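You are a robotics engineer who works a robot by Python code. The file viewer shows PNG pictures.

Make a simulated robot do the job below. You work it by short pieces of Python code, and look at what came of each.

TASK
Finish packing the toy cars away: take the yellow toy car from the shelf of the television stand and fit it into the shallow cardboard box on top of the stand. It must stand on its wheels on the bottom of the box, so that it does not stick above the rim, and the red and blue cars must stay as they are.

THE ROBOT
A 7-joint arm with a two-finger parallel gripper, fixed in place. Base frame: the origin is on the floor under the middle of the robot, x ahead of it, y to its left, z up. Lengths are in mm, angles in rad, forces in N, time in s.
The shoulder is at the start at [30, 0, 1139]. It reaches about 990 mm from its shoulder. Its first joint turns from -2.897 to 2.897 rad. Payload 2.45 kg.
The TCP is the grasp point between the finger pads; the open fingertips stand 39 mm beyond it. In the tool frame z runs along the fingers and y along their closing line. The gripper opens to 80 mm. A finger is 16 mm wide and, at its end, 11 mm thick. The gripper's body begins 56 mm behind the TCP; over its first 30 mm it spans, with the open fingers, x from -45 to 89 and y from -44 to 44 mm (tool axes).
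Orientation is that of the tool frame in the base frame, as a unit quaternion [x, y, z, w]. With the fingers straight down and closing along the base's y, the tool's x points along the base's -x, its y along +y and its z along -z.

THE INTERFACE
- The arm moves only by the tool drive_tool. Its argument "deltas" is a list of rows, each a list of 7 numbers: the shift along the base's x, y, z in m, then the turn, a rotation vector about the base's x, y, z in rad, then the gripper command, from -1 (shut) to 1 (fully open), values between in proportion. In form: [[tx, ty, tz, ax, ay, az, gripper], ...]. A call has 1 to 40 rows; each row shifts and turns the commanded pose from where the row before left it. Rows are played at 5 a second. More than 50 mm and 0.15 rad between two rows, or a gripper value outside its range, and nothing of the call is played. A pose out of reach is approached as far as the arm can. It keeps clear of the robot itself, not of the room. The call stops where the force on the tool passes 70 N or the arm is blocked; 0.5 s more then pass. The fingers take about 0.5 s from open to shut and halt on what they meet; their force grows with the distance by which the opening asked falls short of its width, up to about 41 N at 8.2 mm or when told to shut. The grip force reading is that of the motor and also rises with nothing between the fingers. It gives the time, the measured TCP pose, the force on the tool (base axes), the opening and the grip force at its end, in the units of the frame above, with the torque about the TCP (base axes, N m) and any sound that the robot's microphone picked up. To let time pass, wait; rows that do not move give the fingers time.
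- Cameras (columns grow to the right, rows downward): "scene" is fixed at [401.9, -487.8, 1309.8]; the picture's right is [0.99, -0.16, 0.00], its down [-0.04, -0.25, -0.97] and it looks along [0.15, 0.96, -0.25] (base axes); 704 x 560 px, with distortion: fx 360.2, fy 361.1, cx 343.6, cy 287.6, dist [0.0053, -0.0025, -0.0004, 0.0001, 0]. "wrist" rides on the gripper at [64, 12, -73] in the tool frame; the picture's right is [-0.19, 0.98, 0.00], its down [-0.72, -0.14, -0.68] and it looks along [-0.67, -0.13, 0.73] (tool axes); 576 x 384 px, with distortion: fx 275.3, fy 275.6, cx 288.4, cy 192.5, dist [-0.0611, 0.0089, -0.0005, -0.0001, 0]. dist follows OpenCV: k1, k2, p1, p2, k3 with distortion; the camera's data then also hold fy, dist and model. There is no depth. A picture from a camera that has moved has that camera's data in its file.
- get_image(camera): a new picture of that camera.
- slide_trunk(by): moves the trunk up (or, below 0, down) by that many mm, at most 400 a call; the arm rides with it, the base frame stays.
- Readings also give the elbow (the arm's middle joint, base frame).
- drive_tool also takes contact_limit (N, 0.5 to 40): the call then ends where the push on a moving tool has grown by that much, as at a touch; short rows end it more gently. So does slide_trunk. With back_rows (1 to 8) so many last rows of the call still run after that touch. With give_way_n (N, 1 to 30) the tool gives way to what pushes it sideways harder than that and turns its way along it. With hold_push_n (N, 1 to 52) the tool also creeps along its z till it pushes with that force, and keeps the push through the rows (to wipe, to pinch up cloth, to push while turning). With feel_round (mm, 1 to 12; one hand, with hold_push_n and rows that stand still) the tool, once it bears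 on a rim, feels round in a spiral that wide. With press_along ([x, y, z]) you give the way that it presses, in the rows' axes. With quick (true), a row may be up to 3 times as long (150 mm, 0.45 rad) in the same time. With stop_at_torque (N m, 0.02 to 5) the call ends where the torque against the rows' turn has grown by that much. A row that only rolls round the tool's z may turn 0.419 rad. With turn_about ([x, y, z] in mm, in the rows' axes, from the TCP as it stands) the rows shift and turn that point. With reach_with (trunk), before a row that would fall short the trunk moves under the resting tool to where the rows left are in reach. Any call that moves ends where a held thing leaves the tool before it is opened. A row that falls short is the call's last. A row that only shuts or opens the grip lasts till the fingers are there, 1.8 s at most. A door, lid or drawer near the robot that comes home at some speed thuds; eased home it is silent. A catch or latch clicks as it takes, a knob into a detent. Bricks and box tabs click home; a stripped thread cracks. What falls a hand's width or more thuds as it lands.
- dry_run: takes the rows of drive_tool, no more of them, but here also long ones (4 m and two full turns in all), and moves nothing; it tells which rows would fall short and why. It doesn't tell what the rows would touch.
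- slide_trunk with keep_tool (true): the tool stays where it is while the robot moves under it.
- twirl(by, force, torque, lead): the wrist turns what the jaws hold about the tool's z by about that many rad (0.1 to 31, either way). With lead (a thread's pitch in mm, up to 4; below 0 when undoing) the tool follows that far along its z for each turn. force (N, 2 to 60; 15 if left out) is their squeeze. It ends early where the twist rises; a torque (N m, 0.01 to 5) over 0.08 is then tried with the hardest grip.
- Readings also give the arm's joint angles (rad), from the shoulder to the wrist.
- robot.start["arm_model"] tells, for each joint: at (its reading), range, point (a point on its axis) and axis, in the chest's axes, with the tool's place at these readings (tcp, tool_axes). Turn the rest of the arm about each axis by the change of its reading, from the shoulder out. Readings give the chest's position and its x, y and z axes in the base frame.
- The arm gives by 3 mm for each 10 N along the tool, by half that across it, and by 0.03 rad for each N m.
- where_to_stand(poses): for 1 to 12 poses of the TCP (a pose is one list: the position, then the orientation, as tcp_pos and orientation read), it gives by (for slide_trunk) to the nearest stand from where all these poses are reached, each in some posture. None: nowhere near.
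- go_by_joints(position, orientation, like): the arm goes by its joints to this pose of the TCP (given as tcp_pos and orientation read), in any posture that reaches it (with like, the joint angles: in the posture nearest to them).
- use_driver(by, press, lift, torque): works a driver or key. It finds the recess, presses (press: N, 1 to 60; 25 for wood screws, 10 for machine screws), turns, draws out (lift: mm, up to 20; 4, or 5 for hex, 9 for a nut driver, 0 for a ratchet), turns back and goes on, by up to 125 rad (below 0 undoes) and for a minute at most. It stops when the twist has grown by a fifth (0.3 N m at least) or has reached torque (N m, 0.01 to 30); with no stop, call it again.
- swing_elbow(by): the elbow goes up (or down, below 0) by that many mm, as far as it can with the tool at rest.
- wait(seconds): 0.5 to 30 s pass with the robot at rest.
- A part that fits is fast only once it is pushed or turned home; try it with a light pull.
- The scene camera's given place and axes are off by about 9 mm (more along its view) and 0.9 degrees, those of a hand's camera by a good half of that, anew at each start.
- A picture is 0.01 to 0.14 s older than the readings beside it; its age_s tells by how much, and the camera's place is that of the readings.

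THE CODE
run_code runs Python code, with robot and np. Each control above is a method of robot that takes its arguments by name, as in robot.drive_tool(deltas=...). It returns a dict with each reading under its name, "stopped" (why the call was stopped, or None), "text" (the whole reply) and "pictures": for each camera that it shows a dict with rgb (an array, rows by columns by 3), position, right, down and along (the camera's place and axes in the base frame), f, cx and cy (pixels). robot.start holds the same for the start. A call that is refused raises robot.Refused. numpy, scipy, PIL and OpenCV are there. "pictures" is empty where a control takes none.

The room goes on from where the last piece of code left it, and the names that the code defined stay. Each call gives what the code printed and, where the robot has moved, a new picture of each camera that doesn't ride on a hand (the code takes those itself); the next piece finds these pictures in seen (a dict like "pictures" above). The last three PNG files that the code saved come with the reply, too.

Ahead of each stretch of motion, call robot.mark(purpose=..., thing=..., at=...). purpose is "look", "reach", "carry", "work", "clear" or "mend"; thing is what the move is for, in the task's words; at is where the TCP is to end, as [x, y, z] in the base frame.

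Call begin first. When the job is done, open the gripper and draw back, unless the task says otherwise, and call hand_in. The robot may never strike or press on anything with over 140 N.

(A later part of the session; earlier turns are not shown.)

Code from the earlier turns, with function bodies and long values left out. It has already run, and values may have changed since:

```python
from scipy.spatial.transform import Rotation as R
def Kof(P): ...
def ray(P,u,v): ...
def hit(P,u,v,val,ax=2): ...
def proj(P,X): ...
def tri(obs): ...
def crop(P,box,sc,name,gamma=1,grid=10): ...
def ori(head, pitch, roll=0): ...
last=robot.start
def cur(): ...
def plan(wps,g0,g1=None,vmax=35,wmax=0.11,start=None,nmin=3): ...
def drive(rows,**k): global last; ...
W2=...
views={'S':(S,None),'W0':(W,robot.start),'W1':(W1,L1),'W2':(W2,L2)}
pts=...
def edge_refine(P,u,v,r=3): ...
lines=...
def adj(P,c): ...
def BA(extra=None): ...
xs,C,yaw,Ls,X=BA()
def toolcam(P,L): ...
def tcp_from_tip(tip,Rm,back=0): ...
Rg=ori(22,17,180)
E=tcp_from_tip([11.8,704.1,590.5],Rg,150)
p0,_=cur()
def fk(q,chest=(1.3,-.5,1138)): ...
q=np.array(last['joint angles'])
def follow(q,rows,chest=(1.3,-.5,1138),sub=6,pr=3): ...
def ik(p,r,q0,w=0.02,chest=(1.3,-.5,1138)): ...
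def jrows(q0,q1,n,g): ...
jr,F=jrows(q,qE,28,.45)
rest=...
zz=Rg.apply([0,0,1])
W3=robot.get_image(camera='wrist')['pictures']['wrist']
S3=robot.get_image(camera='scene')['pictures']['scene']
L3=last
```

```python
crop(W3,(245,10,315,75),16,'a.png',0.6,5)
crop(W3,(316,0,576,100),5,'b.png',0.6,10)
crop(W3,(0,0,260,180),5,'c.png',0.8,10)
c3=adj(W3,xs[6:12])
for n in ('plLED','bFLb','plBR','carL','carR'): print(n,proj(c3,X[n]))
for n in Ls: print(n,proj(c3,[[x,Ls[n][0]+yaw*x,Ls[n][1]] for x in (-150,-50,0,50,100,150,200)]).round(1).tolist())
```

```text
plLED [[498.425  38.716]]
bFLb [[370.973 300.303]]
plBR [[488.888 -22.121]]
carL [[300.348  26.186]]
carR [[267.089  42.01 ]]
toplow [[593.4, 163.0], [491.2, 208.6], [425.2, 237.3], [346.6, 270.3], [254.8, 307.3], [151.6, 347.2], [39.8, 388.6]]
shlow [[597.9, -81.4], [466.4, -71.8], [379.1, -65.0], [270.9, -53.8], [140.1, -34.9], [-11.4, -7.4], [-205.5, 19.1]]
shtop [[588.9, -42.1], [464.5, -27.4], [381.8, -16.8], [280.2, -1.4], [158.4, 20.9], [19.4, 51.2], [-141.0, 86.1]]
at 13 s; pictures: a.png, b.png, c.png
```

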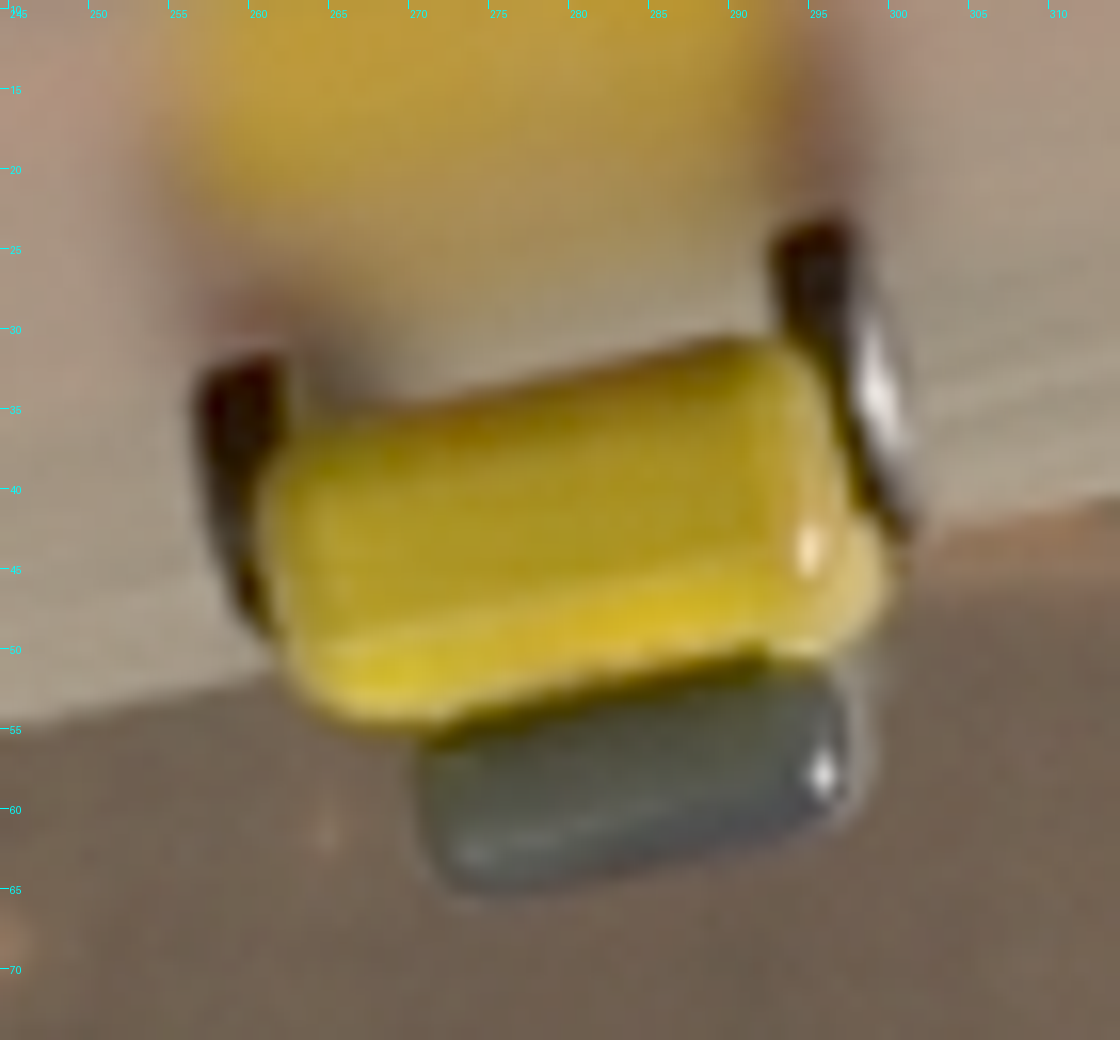

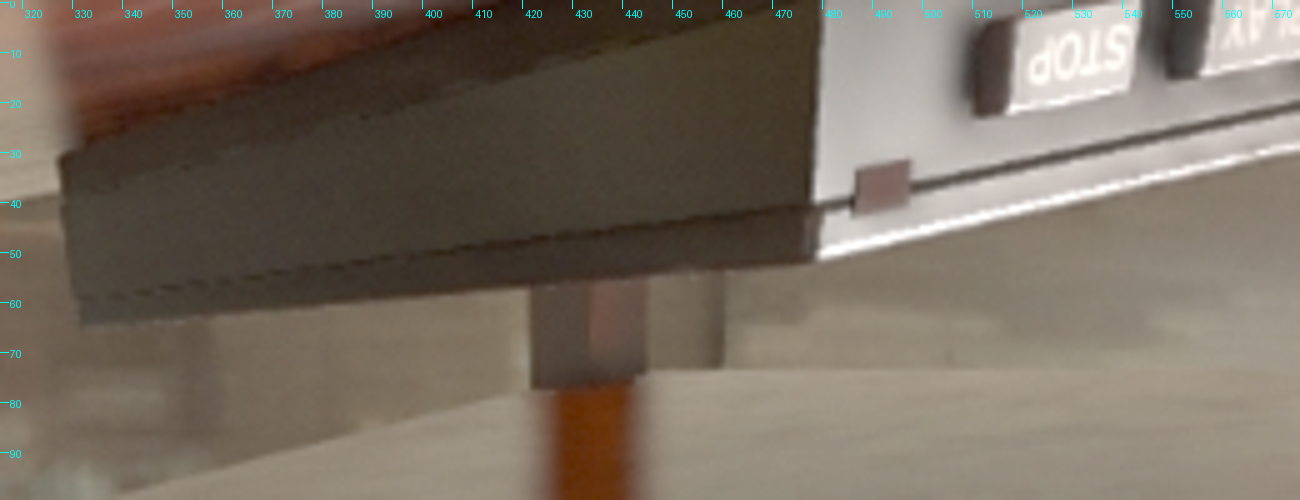

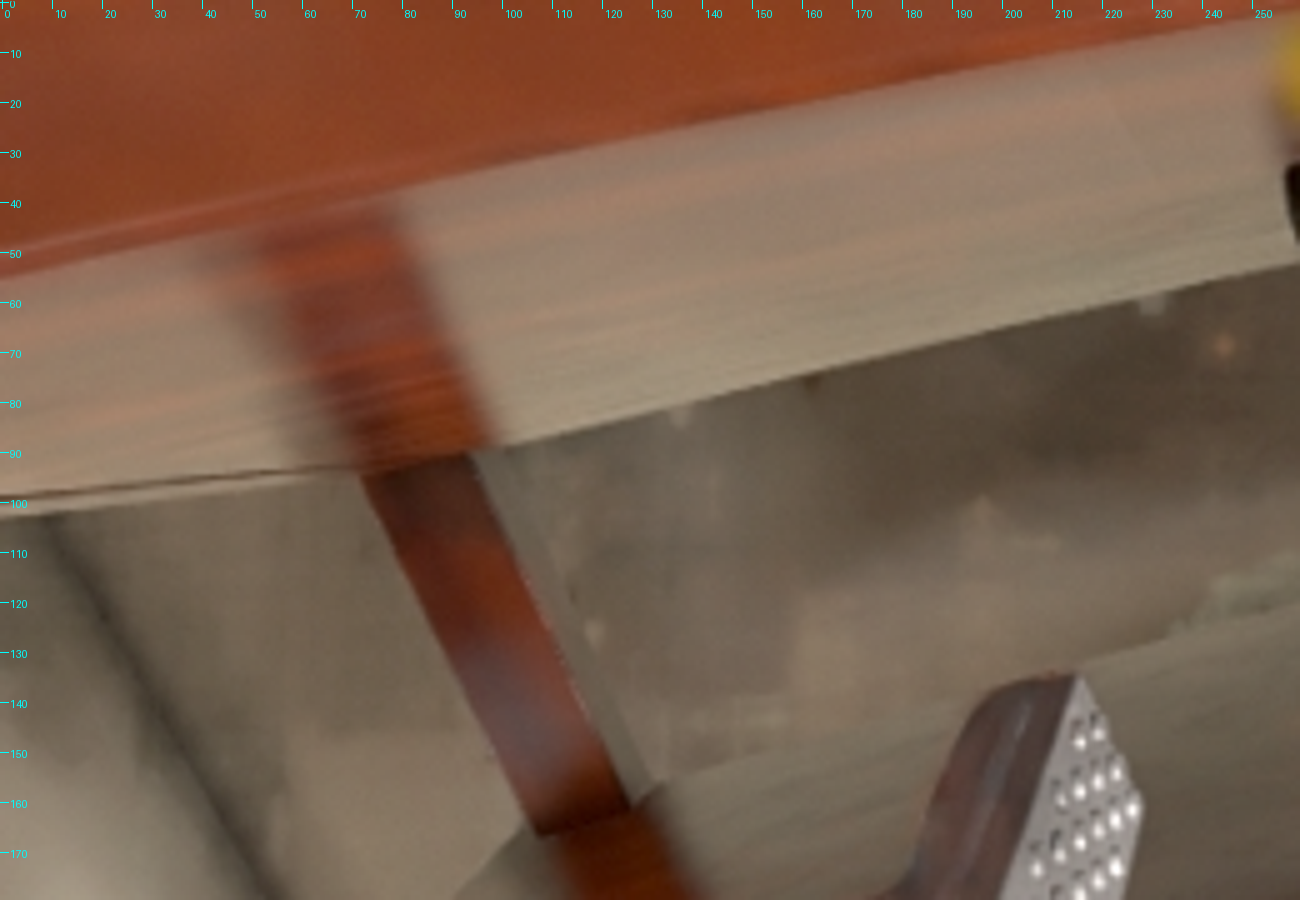

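```python
crop(W3,(170,150,576,345),3,'a.png',0.6,10)
crop(W2,(150,15,290,135),8,'b.png',0.5,5)
```

```text
at 13 s; pictures: a.png, b.png
```

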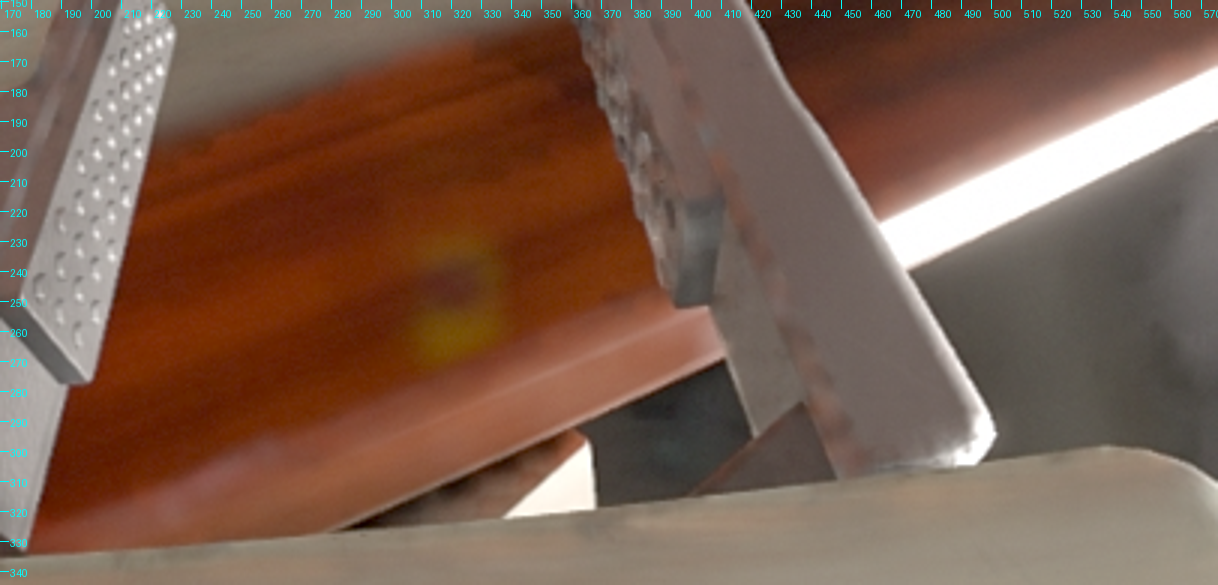

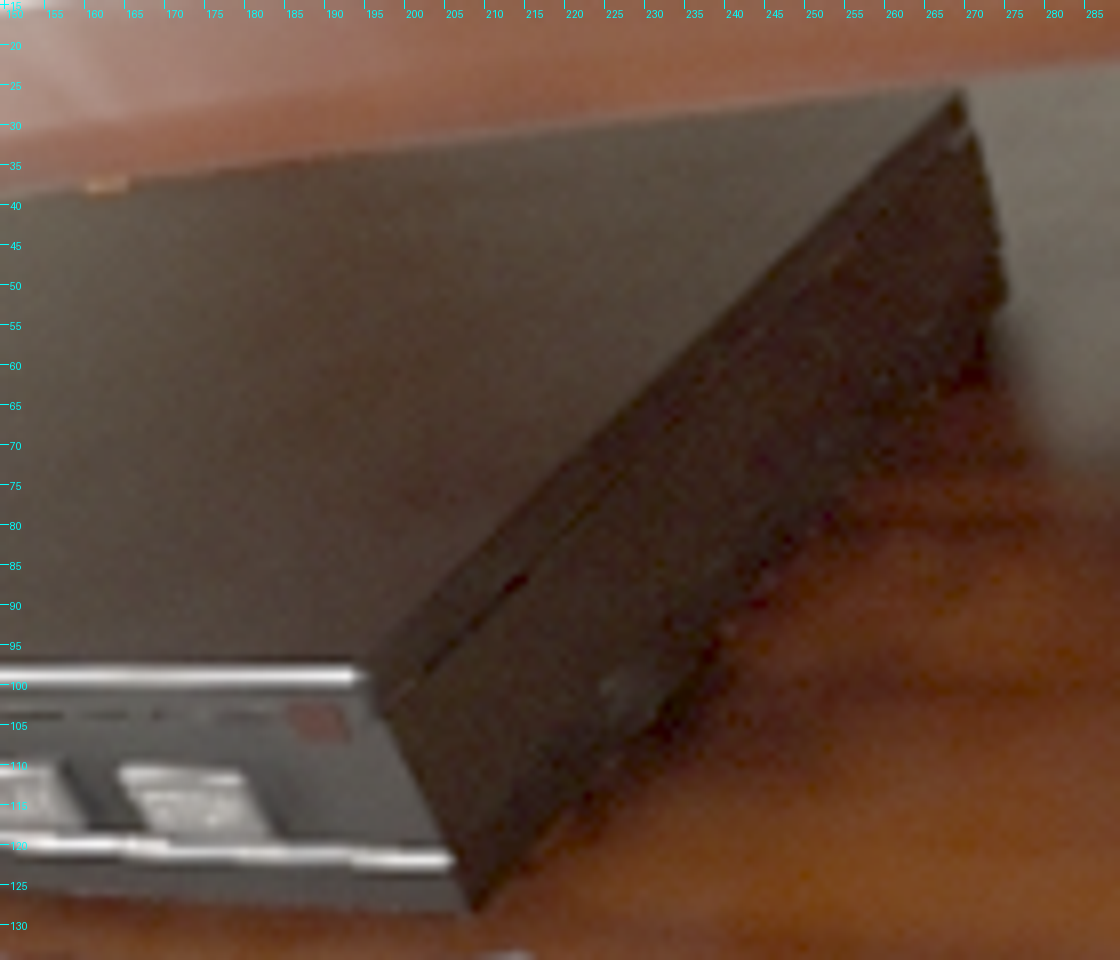

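```python
views['W3']=(W3,L3)
for k in ('carL','carR','divB'): pts.pop(k,None)
pts['plLED']['W3']=(492.3,36.5); pts['bFLb']['W3']=(365.5,296)
pts['plTF']={'W2':(195,98.5),'W3':(479,51.5)}
pts['plTR']={'W2':(269.5,25.5),'W3':(331.5,64.5)}
pts['plBB']={'W2':(275.3,52),'W3':(327,31)}
pts['stR']={'W2':(179.5,112),'W3':(517,22.3)}
pts['stL']={'W2':(164.3,111),'W3':(542,17)}
pts['carF']={'W2':(312.3,90.5),'W3':(278.5,40.8),'S':(176.7,408.3)}
pts['cabF']={'W2':(309,72.3),'W3':(284.5,60.8)}
lines['shtop']['W3']=[(10,47.5),(60,36.5),(180,10.5)]
lines['toplow']['W3']=[(390,256),(330,281),(280,301)]
xs,C,yaw,Ls,X=BA(lambda C,Ls,X:[(X['plTF'][2]-X['plTR'][2])/.5,(X['plBB'][2]-Ls['shtop'][1])/1.])
zs=Ls['shtop'][1];c2=C['W2'];c3=C['W3']
```

```text
cost 29.735847220775128 94 cam [-0.136  0.743  2.716  0.007  0.004 -0.024  1.187 -1.324  4.751 -0.002
 -0.001  0.013]
yaw 0.0030705213974119806 {'toplow': array([561.802, 706.643]), 'shlow': array([591.196, 561.113]), 'shtop': array([592.013, 578.988])} [2.049 0.719 2.35  1.336 2.213 0.864]
led [ 39.3 631.6 485.7] [1.8 3.9 3.8] [array([0.1, 0. ]), array([-0.,  0.]), array([-0., -0.])]
dTR [ 10.8 630.4 472.6] [1.9 3.5 3.3] [array([-0. , -0.1]), array([-0.7, -0.1]), array([0.4, 0.1])]
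dBR [ 10.2 631.6 439.2] [1.9 3.6 3.7] [array([-0.,  0.]), array([-0.2,  0.1]), array([ 0.1, -0.1])]
dTL [-107.8  630.   472.5] [2.9 3.4 3.3] [array([-0. ,  0.1]), array([ 0., -0.])]
dBL [-110.   630.8  439.2] [3.  3.5 3.7] [array([ 0.1, -0.1]), array([-0.1,  0.1])]
hBR [ 78.9 634.1 230.6] [1.7 3.9 5.2] [array([-0., -0.]), array([0.2, 0.2]), array([-0.1, -0.1])]
kR [ 46.8 615.1 401.2] [1.7 3.7 4.3] [array([-0.1,  0. ]), array([0. , 0.1]), array([ 0., -0.])]
kM [-49.8 614.9 411.1] [2.4 3.7 4. ] [array([-0.1, -0.3]), array([-0.2, -0.4]), array([0.2, 0.4])]
dkR [ 82.8 561.2 125.3] [2.3 4.2 5.9] [array([0.3, 0. ]), array([-0.3, -0. ])]
dkL [-270.6  560.9  117.5] [17.7  8.  28.8] [array([-0. ,  0.1]), array([ 0. , -0.1])]
leg [278.1 580.9  65.3] [2.1 4.5 6.9] [array([-0.,  0.]), array([ 0., -0.])]
drTR [246.8 580.7 195.8] [1.9 4.1 5.9] [array([-0.1,  0. ]), array([ 0.1, -0. ])]
ring [165.3 636.8 322.9] [1.7 4.2 5.2] [array([-0.1,  0. ]), array([ 0.1, -0. ])]
shLR [243.5 591.6 562.3] [1.7 3.7 2.9] [array([ 0.1, -0.5]), array([-0.1,  0.1])]
plBR [-93.1 614.  579.5] [2.2 2.7 1.7] [array([-0.2, -0. ]), array([0.1, 0.1])]
plLED [-101.7  611.2  615. ] [1.6 2.2 0.8] [array([-0.2, -0.2]), array([0.2, 0.2]), array([0. , 0.1])]
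divT [-85.2 570.4 226.3] [19.7 15.6 47.4] [array([-0.1,  0.1]), array([ 0.1, -0.1])]
tile [-227.4  571.5   -0.1] [2.9 3.4 4. ] [array([ 0.3, -0.7]), array([-0.2,  0.4])]
bFLt [ 39.8 562.1 764.7] [1.1 2.1 1.3] [array([-0.2,  0.1]), array([ 0.1, -0.1])]
bFLb [ 39.7 562.2 728.3] [0.9 2.  1. ] [array([-0.1,  0.4]), array([ 0.3, -0.2]), array([0.1, 0. ])]
plTF [-90.8 612.  622.4] [2.  2.5 0.7] [array([-0.7,  0.5]), array([-0.4, -0.1])]
plTR [-93.  832.8 622.1] [2.6 5.1 0.8] [array([ 0.2, -0.1]), array([0.3, 0.4])]
plBB [-92.2 831.2 579.8] [2.6 5.1 1.1] [array([ 0.5, -0.1]), array([ 0.3, -0.3])]
stR [-116.4  605.5  609. ] [2.1 2.4 0.8] [array([ 0.2, -0.2]), array([ 0.1, -0. ])]
stL [-143.2  606.8  608.7] [2.3 2.4 0.8] [array([ 0.1, -0.1]), array([ 0., -0.])]
carF [ 21.8 687.5 589.9] [1.2 3.  0.9] [array([-0.2, -0.1]), array([-0.1, -0. ]), array([0.2, 0.3])]
cabF [ 14.4 704.5 604.6] [1.3 3.2 0.8] [array([0., 0.]), array([ 0., -0.])]
at 13 s; pictures: none, as the robot has not moved
```

```python
from PIL import ImageDraw
def car_lines(L=68,w=28,z0=5,z1=17.5,r=6.5,a0=12,a1=56,ww=16.8,c0=18,c1=51,cw=23,z2=26.5):
    def bx(x0,x1,hw,za,zb):
        v=np.array([[x,y,z] for x in(x0,x1) for y in(-hw,hw) for z in(za,zb)])
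        return [v[[i,j]] for i in range(8) for j in range(i) if bin(i^j).count('1')==1]
    Ls_=bx(0,L,w/2,z0,z1)+bx(c0,c1,cw/2,z1,z2)
    t=np.linspace(0,2*np.pi,25)
    for a in(a0,a1):
        for s in(-1,1): Ls_.append(np.stack([a+r*np.cos(t),np.full_like(t,s*ww),r+r*np.sin(t)],1))
    return Ls_
def carR(h): return R.from_euler('z',90+h,degrees=True)
def overlay(P,box,sc,name,segs,gamma=.55):
    im=crop(P,box,sc,name,gamma,10);d=ImageDraw.Draw(im)
    for s in segs:
        uv=(proj(P,s)-box[:2]+.5)*sc; d.line([tuple(a) for a in uv],fill='cyan')
    im.save(name);return im
CF=np.array([21.8,687.3,zs]);ch=23.5
segs=[carR(ch).apply(s)+CF for s in car_lines()]
overlay(c2,(285,52,335,105),16,'a.png',segs);overlay(c3,(248,15,310,72),14,'b.png',segs)
print(hit(c2,298.2,91,zs+6.5),hit(c2,296,75.5,zs+6.5),hit(c2,326,86,zs+6.5),hit(c2,321.5,71,zs+6.5))
```

```text
[  0.477 693.545 585.488] [-17.716 734.533 585.488] [ 33.608 706.229 585.488] [ 15.727 746.385 585.488]
at 13 s; pictures: a.png, b.png
```

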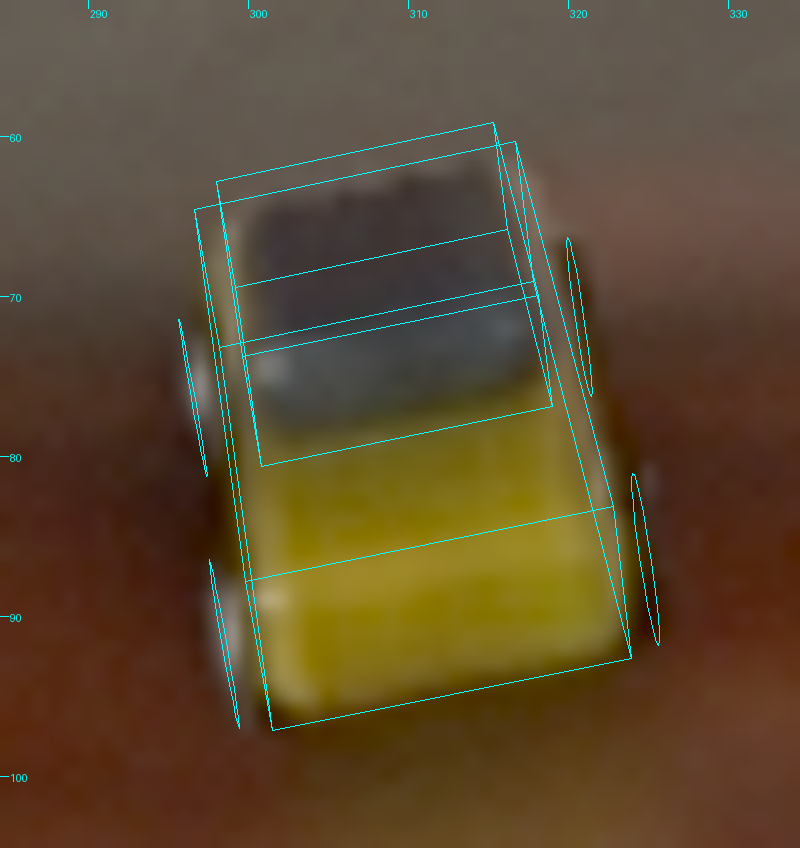

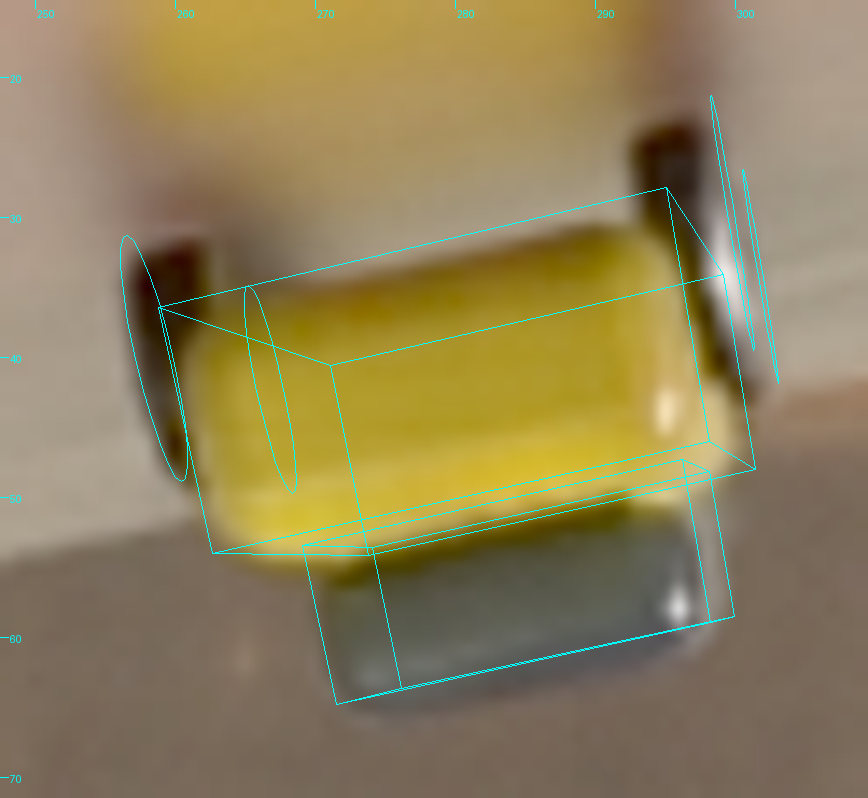

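```python
def show():
    p,r=cur();z=r.apply([0,0,1]);y=r.apply([0,1,0])
    print('tip',(p+29.5*z).round(1),'head',np.degrees(np.arctan2(-z[0],z[1])).round(1),'pitch',np.degrees(-np.arcsin(z[2])).round(1),'roll',np.degrees(np.arcsin(y[2])).round(1))
show()
Rg=ori(23,17,180);TIP=np.array([13.8,705.6,590.3])
G=tcp_from_tip(TIP,Rg);G0=tcp_from_tip(TIP,Rg,28)
rows=plan([(G0,Rg)],0.45,0.27,vmax=20)
d=robot.dry_run(deltas=rows+plan([(G,Rg)],.27,start=(G0,Rg)))['text'];print(len(rows),d)
if d.startswith('every'):
    robot.mark(purpose='reach',thing='yellow toy car',at=[float(a) for a in G.round()])
    drive(rows);show()
    W4=robot.get_image(camera='wrist')['pictures']['wrist']; S4=robot.get_image(camera='scene')['pictures']['scene'];L4=last
    crop(W4,(0,0,576,384),2,'w.png',0.7,20);crop(S4,(130,360,260,470),8,'a.png',0.55,5)
```

```text
tip [ 62.9 572.3 636.9] head 21.7 pitch 16.7 roll -0.0
9 every row is in reach
time: 15.7
tcp_pos: [37.8, 655.1, 604.9]
orientation: [0.671, -0.444, -0.495, -0.326]
wrist_force: [-0.8, 0.1, -0.5]
wrist_torque: [0.01, 0.01, 0.02]
finger_gap: 51.3
finger_force: 0.0
joint angles: [-0.894, 1.908, 0.651, 1.269, -1.079, -0.733, -0.375]
elbow: [243.3, 303.7, 974.0]
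joints allow a turn about the tool's z of: [3.491, -2.618]
trunk travel left (down, up): [-167.0, 373.0]
chest position: [1.2, -0.4, 1137.7]
chest axes: [[1.0, 0.0, -0.0003], [0.0, 1.0, -0.0001], [0.0003, 0.0001, 1.0]]
tip [ 26.7 681.  596.2] head 23.1 pitch 17.2 roll 0.1
at 16 s; pictures: scene, w.png, a.png
```

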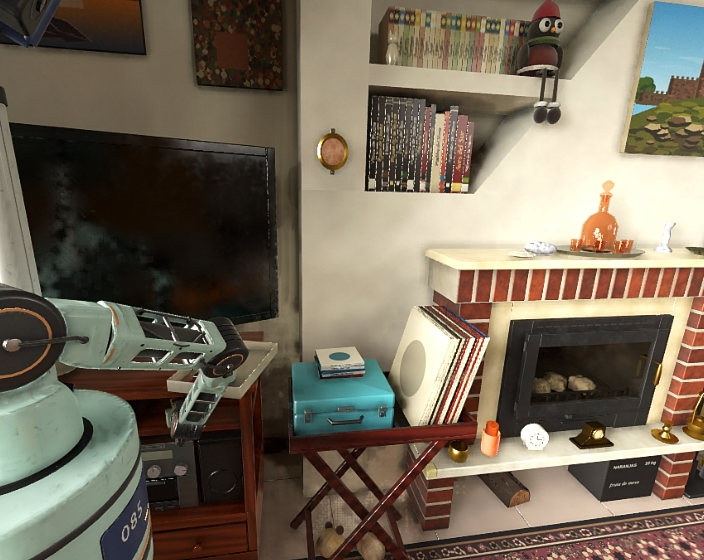

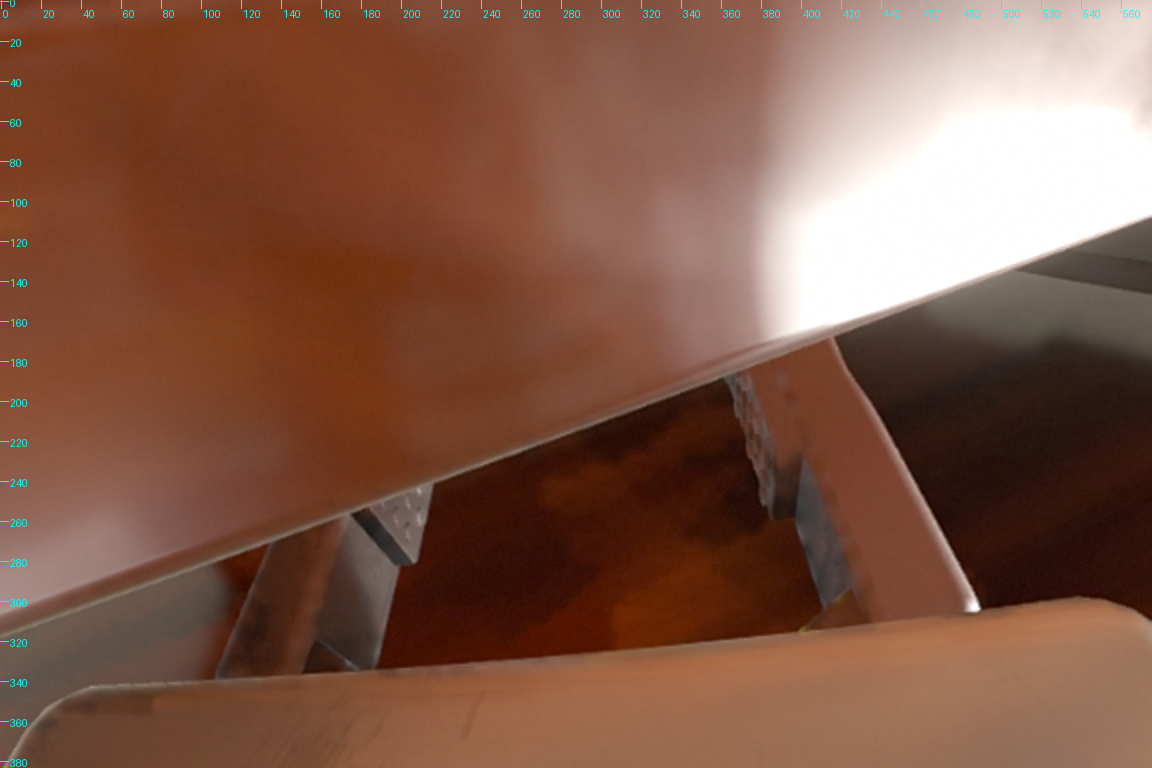

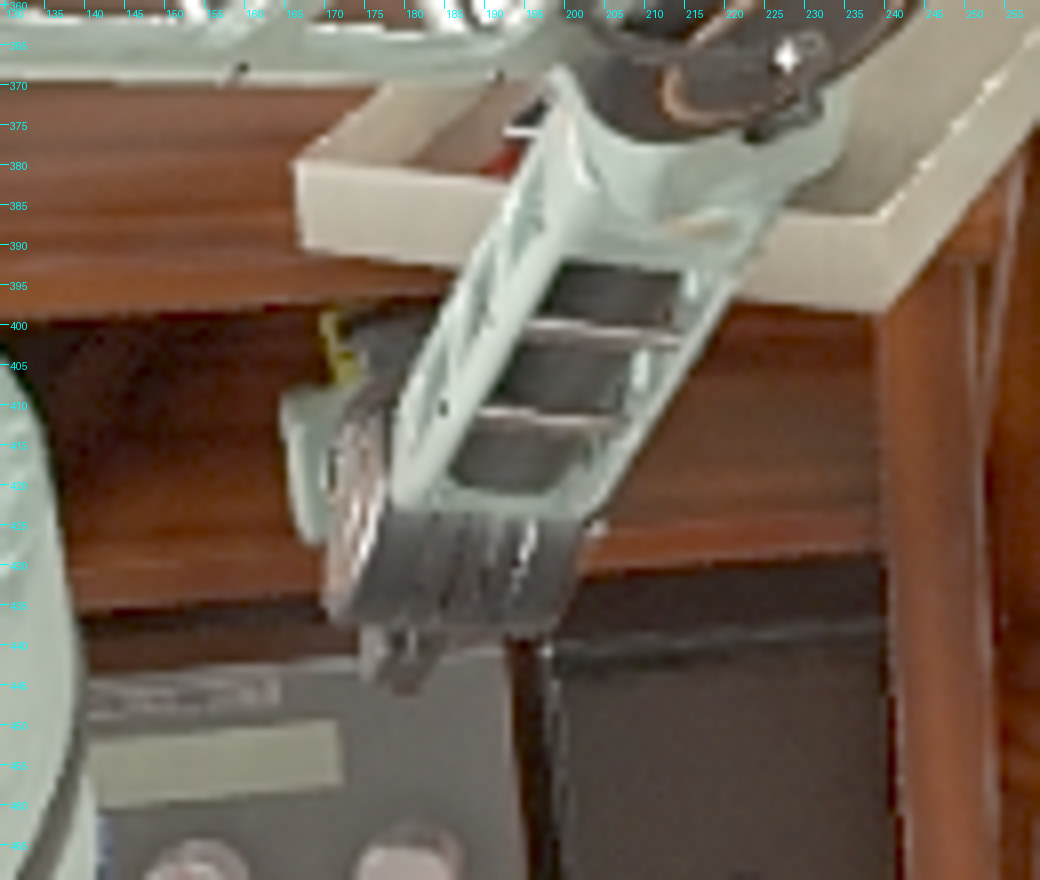

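```python
c4=adj(W4,xs[6:12]);print(c4['position'])
for uv in [(20,310),(100,284),(260,224),(340,194),(500,135),(570,110)]:
    e=edge_refine(W4,*uv);print(e,hit(c4,*e,579).round(1),hit(c4,*e,592,1).round(1))
print(proj(c4,[[x,591.4,561.1] for x in (40,50,60,70,80,90,100)]))
p,r=cur()
for nm,t in [('F',(75,2,-74)),('I',(57,0,-91))]: print(nm,(p+r.apply(t)).round(1),(G+Rg.apply(t)).round(1))
```

```text
[ 57.015 573.137 567.149]
(20, 309.4) [ 73.9 593.7 579. ] [ 72.5 592.  578. ]
(100, 283.2) [ 67.9 593.4 579. ] [ 67.1 592.  578.2]
(260, 225.5) [ 54.8 593.4 579. ] [ 55.  592.  578.2]
(340, 196.1) [ 47.1 593.5 579. ] [ 47.8 592.  578.1]
(500, 134.4) [ 25.5 594.1 579. ] [ 28.7 592.  577.8]
(570, 110.0) [ 12.8 593.7 579. ] [ 16.6 592.  578. ]
[[    413.539     -62.125]
 [    273.741     -49.824]
 [     85.899     -23.317]
 [   -164.089      14.808]
 [  -1207.279     -39.351]
 [ -21402.639    -516.628]
 [-745095.804   30967.365]]
F [ 72.3 568.8 555.2] [ 59.2 593.5 548.8]
I [ 78.5 559.6 577.4] [ 65.3 584.2 571. ]
at 16 s; pictures: none, as the robot has not moved
```

```python
rows=plan([(G,Rg)],0.27,vmax=8)
drive(rows,contact_limit=3.5);show()
if not last['stopped']:
    drive([[0,0,0,0,0,0,g] for g in (0.0,-0.28,-0.28,-0.28)]);show()
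S5=robot.get_image(camera='scene')['pictures']['scene'];crop(S5,(130,360,260,470),8,'a.png',0.55,5)
```

```text
time: 17.6
tcp_pos: [23.6, 678.9, 598.7]
orientation: [0.67, -0.442, -0.496, -0.329]
wrist_force: [0.1, -1.5, -0.9]
wrist_torque: [0.02, 0.0, -0.04]
finger_gap: 51.3
finger_force: 0.1
joint angles: [-0.997, 1.916, 0.621, 1.155, -1.056, -0.747, -0.29]
elbow: [215.6, 323.4, 971.3]
joints allow a turn about the tool's z of: [3.316, -2.269]
trunk travel left (down, up): [-167.0, 373.0]
chest position: [1.2, -0.4, 1138.3]
chest axes: [[1.0, 0.0, -0.0003], [0.0, 1.0, -0.0002], [0.0003, 0.0002, 1.0]]
tip [ 12.6 704.9 590.1] head 23.0 pitch 16.9 roll -0.1
time: 19.2
tcp_pos: [23.3, 678.9, 599.1]
orientation: [0.669, -0.444, -0.497, -0.33]
wrist_force: [0.0, -2.2, -0.3]
mean force: [0.31, -1.93, -0.59]
wrist_torque: [0.05, 0.01, 0.0]
finger_gap: 34.5
finger_force: 20.1
joint angles: [-0.995, 1.916, 0.623, 1.157, -1.052, -0.749, -0.291]
elbow: [212.3, 322.6, 972.0]
joints allow a turn about the tool's z of: [3.316, -2.269]
trunk travel left (down, up): [-167.0, 373.0]
chest position: [1.2, -0.3, 1138.3]
chest axes: [[1.0, 0.0, -0.0003], [0.0, 1.0, -0.0003], [0.0003, 0.0003, 1.0]]
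tip [ 12.3 704.9 590.6] head 22.8 pitch 16.8 roll -0.0
at 19 s; pictures: scene, a.png
```

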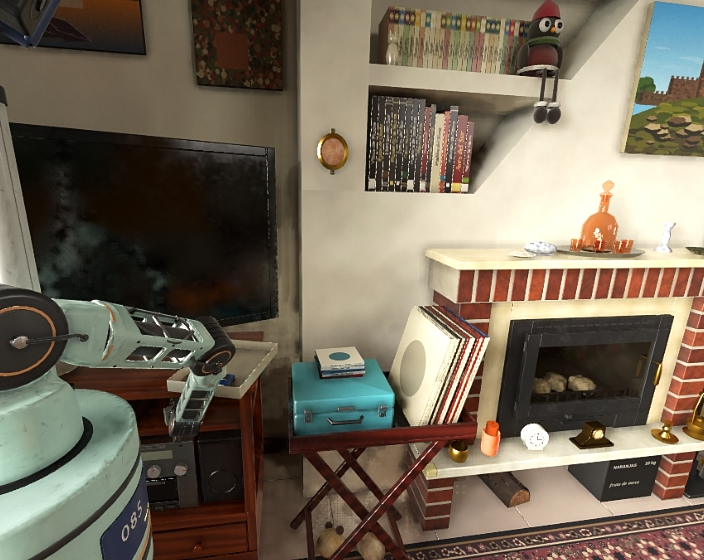

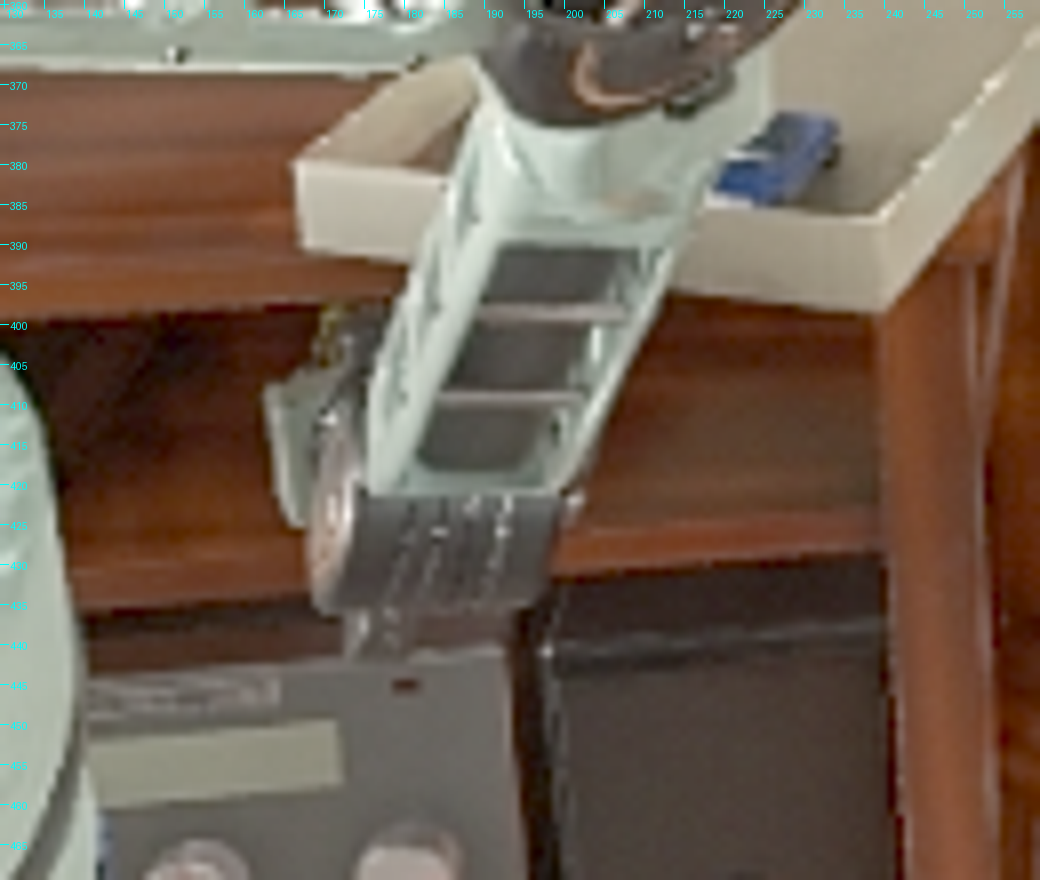

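```python
g=-0.28
robot.mark(purpose='carry',thing='yellow toy car',at=[200,750,762])
B1=tcp_from_tip(TIP,Rg,95)
drive(plan([(B1,Rg)],g,vmax=18));show()
W6=robot.get_image(camera='wrist')['pictures']['wrist'];L6=last
c6=adj(W6,xs[6:12])
p,r=cur()
Tg=(np.array([23.3,678.9,599.1]),R.from_quat([0.669,-0.444,-0.497,-0.33]))
segs_t=[Tg[1].inv().apply(s-Tg[0]) for s in segs]
overlay(c6,(170,0,400,190),5,'w.png',[r.apply(s)+p for s in segs_t],0.7)
crop(W6,(0,0,576,384),2,'a.png',0.7,20)
```

```text
time: 21.2
tcp_pos: [60.0, 596.9, 626.0]
orientation: [0.671, -0.442, -0.496, -0.327]
wrist_force: [-0.3, -0.2, -0.2]
wrist_torque: [-0.01, -0.02, -0.01]
finger_gap: 34.5
finger_force: 19.9
joint angles: [-0.81, 1.805, 0.538, 1.499, -1.035, -0.864, -0.435]
elbow: [284.9, 293.2, 1014.9]
joints allow a turn about the tool's z of: [3.665, -2.618]
trunk travel left (down, up): [-167.0, 373.0]
chest position: [1.2, -0.3, 1138.3]
chest axes: [[1.0, 0.0, -0.0002], [0.0, 1.0, -0.0002], [0.0002, 0.0002, 1.0]]
tip [ 48.9 622.8 617.4] head 23.2 pitch 17.0 roll -0.0
at 21 s; pictures: scene, w.png, a.png
```

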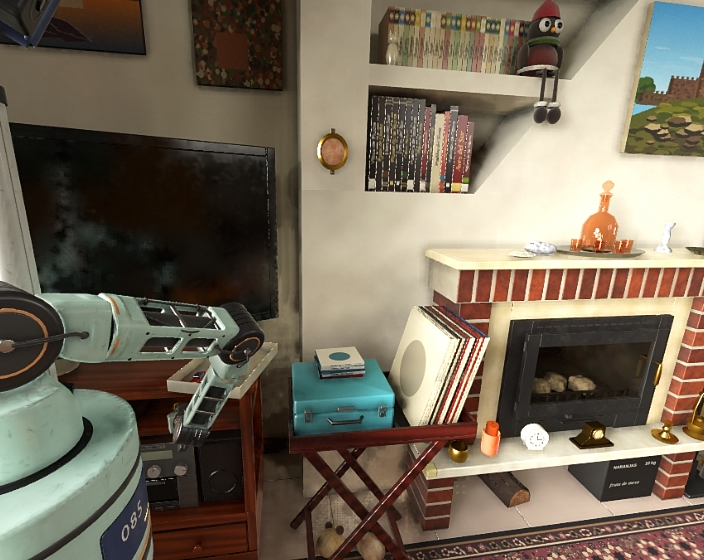

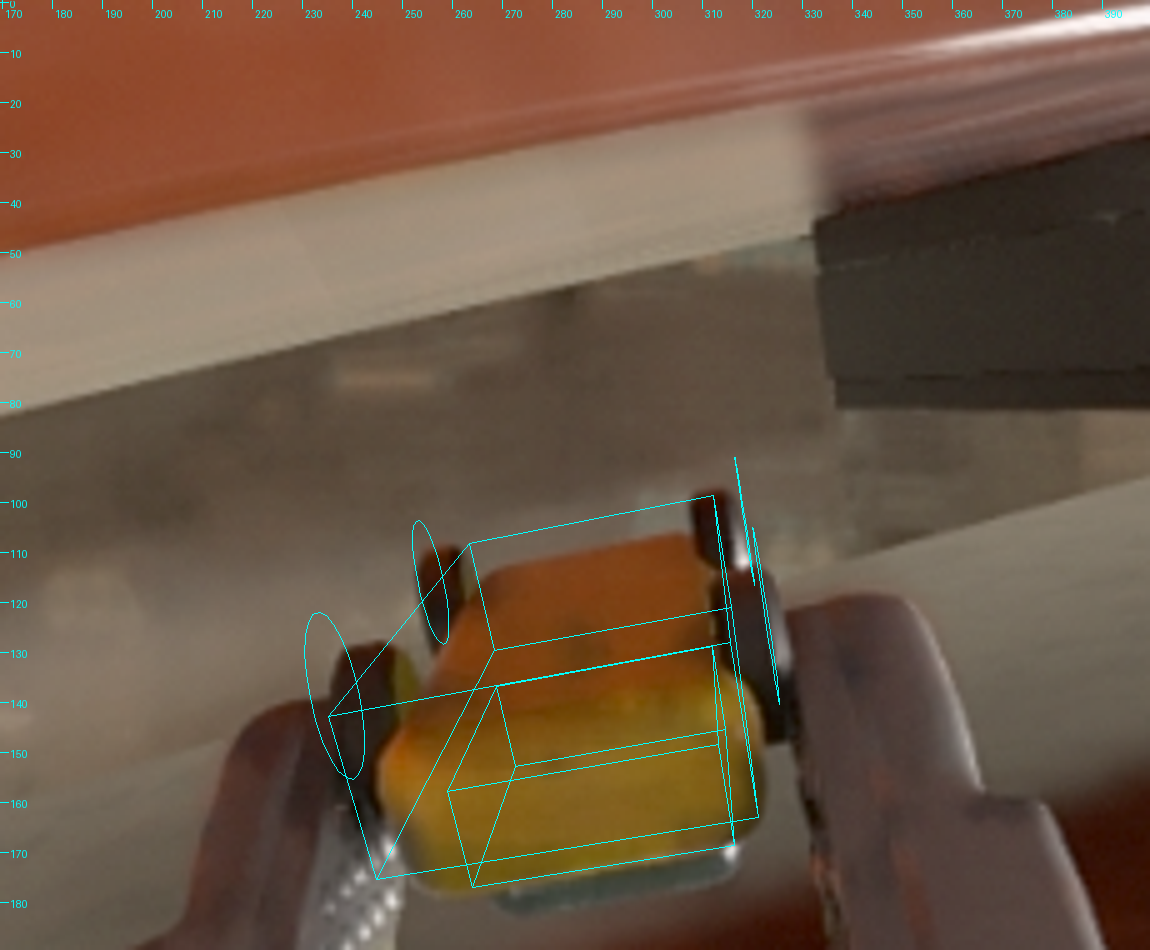

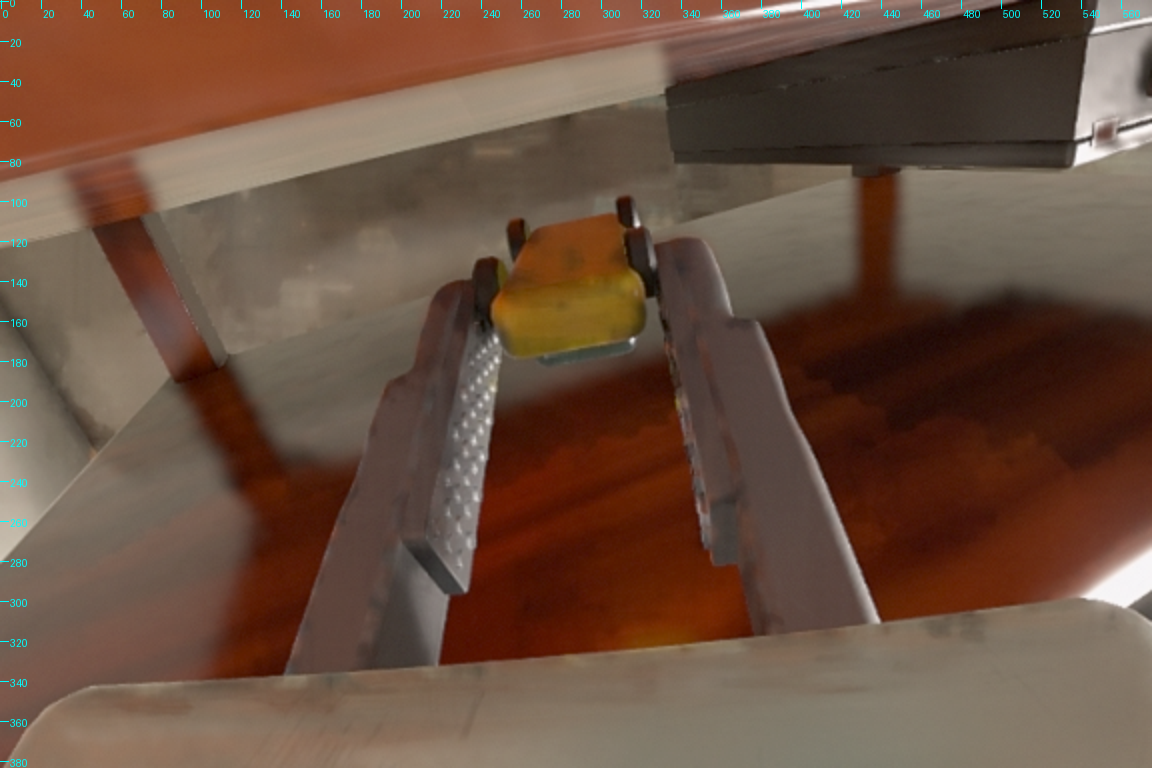

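```python
cs=C['S'];c1=C['W1'];zr=764.7
rim=[hit(cs,*uv,zr) for uv in [(166.2,379.8),(239.5,386.6),(277.3,342.8),(219,337.7)]];print(np.round(rim,1))
rw=[hit(c1,*uv,zr) for uv in [(252.8,49.7),(376,103),(450,137),(519,25),(298,0)]];print(np.round(rw,1))
BO=np.array([39.8,562.2,0]);ang=np.radians(17.3);bu=np.array([np.cos(ang),-np.sin(ang),0]);bv=np.array([np.sin(ang),np.cos(ang),0])
tob=lambda X_:np.stack([(X_-BO)@bu,(X_-BO)@bv,np.array(X_)[...,2]],-1)
print(tob(np.array(rim)).round(),tob(np.array(rw)).round())
print('red',tob(np.array([hit(c1,*uv,748) for uv in [(307.5,57),(326,65),(339,20.5),(357,27)]])).round())
print('blue',tob(np.array([hit(c1,*uv,748) for uv in [(377,86),(409,44.5),(430,52)]])).round())
Rp=ori(-17.3,42,180)
AXL=np.array([4.5,0,22.5])   # near axle in the tool frame
axle_end=BO+117*bu+242*bv+[0,0,731+6.5]
PEND=axle_end-Rp.apply(AXL);print('end tcp',PEND)
PRE=PEND+[0,0,45]+4*bv
wp=[((105,475,662),ori(21,17,180)),((108,430,745),ori(10,20,180)),((115,460,840),ori(-2,28,180)),((170,620,848),ori(-15,39,180)),(PRE,Rp)]
rows=plan(wp,g,vmax=30,wmax=0.09);print(len(rows),robot.dry_run(deltas=rows)['text'])
hp=np.vstack(segs_t+[np.array([[75,2,-74],[75,27,-74],[89,2,-90],[89,27,-90],[24,44,-56],[24,-44,-56],[-24,44,-56],[-24,-44,-56],[-45,20,-60],[-45,-20,-60],[8,28,30],[8,-28,30],[-8,28,30],[-8,-28,30]])])
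def dbox(P,lo,hi): return np.linalg.norm(np.maximum(0,np.maximum(lo-P,P-hi)),axis=1).min()
p,r=cur()
for row in rows:
    p=p+np.array(row[:3])*1000;r=R.from_rotvec(row[3:6])*r;P=r.apply(hp)+p
    print(p.round(),round(np.linalg.norm(row[:3])*1000),'top',round(dbox(P,np.array([-500,560,706]),np.array([295,1040,729]))),'box',round(dbox(tob(P),np.array([0,0,728]),np.array([230,105,765]))))
```

```text
[[ 40.  563.  764.7]
 [260.3 498.3 764.7]
 [361.6 815.  764.7]
 [136.3 887.4 764.7]]
[[ 39.8 562.  764.7]
 [190.7 514.7 764.7]
 [259.4 492.9 764.7]
 [307.2 640.4 764.7]
 [ 65.6 650.4 764.7]]
[[ -0.   1. 765.]
 [230.   5. 765.]
 [232. 337. 765.]
 [ -5. 339. 765.]] [[  0.  -0. 765.]
 [158.  -0. 765.]
 [230.  -1. 765.]
 [232. 154. 765.]
 [ -2.  92. 765.]]
red [[ 53.  32. 748.]
 [ 79.  31. 748.]
 [ 53.  99. 748.]
 [ 78.  98. 748.]]
blue [[143.  31. 748.]
 [144.  99. 748.]
 [169.  99. 748.]]
end tcp [219.395 745.37  755.9  ]
24 every row is in reach
[ 65. 586. 626.] 12 top 20 box 41
[ 74. 564. 628.] 23 top 33 box 40
[ 87. 535. 634.] 33 top 59 box 47
[ 97. 509. 644.] 29 top 56 box 61
[103. 487. 655.] 26 top 47 box 67
[106. 468. 668.] 23 top 44 box 56
[106. 449. 692.] 30 top 39 box 44
[107. 434. 721.] 33 top 48 box 31
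[108. 430. 750.] 29 top 53 box 31
[110. 435. 784.] 34 top 59 box 26
[112. 445. 818.] 35 top 75 box 32
[114. 457. 839.] 24 top 86 box 44
[119. 473. 842.] 17 top 83 box 43
[126. 497. 844.] 25 top 79 box 43
[136. 526. 846.] 31 top 79 box 43
[148. 559. 847.] 34 top 78 box 42
[159. 591. 848.] 34 top 77 box 43
[170. 620. 848.] 31 top 76 box 56
[180. 646. 845.] 28 top 72 box 61
[190. 673. 838.] 29 top 65 box 63
[200. 699. 828.] 30 top 54 box 54
[210. 724. 815.] 30 top 40 box 43
[217. 741. 806.] 20 top 31 box 34
[221. 749. 801.] 10 top 26 box 30
at 21 s; pictures: scene
```

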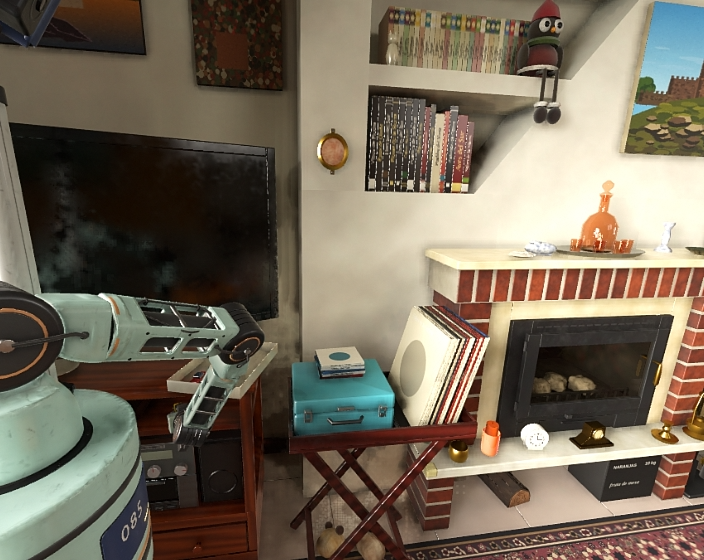

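```python
axle_end=BO+122*bu+242*bv+[0,0,731+6.5]
PEND=axle_end-Rp.apply(AXL);PRE=PEND+[0,0,45]+4*bv
wp=[((105,475,665),ori(21,17,180)),((110,424,745),ori(10,20,180)),((116,452,842),ori(-2,28,180)),((172,620,848),ori(-15,39,180)),(PRE,Rp)]
rows=plan(wp,g,vmax=27,wmax=0.08);d=robot.dry_run(deltas=rows)['text'];print(len(rows),d)
if d.startswith('every'):
    robot.mark(purpose='carry',thing='yellow toy car',at=[float(a) for a in PEND.round()])
    drive(rows);show()
    W7=robot.get_image(camera='wrist')['pictures']['wrist'];S7=robot.get_image(camera='scene')['pictures']['scene'];L7=last
    crop(W7,(0,0,576,384),2,'w.png',0.8,20);crop(S7,(150,290,290,410),8,'a.png',0.7,5)
```

```text
27 every row is in reach
time: 27.2
tcp_pos: [226.6, 747.9, 801.2]
orientation: [-0.542, 0.735, 0.243, 0.327]
wrist_force: [0.0, 0.1, -0.2]
wrist_torque: [-0.01, 0.0, 0.0]
finger_gap: 33.9
finger_force: 19.5
joint angles: [-0.949, 1.339, 0.606, 1.377, 0.628, -0.471, -1.124]
elbow: [243.4, 340.5, 1199.8]
joints allow a turn about the tool's z of: [5.236, -1.92]
trunk travel left (down, up): [-167.0, 373.0]
chest position: [-0.3, -0.1, 1138.2]
chest axes: [[1.0, 0.0, -0.0003], [0.0, 1.0, -0.0003], [0.0003, 0.0003, 1.0]]
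tip [233.  768.9 781.5] head -17.0 pitch 41.9 roll 0.2
at 27 s; pictures: scene, w.png, a.png
```

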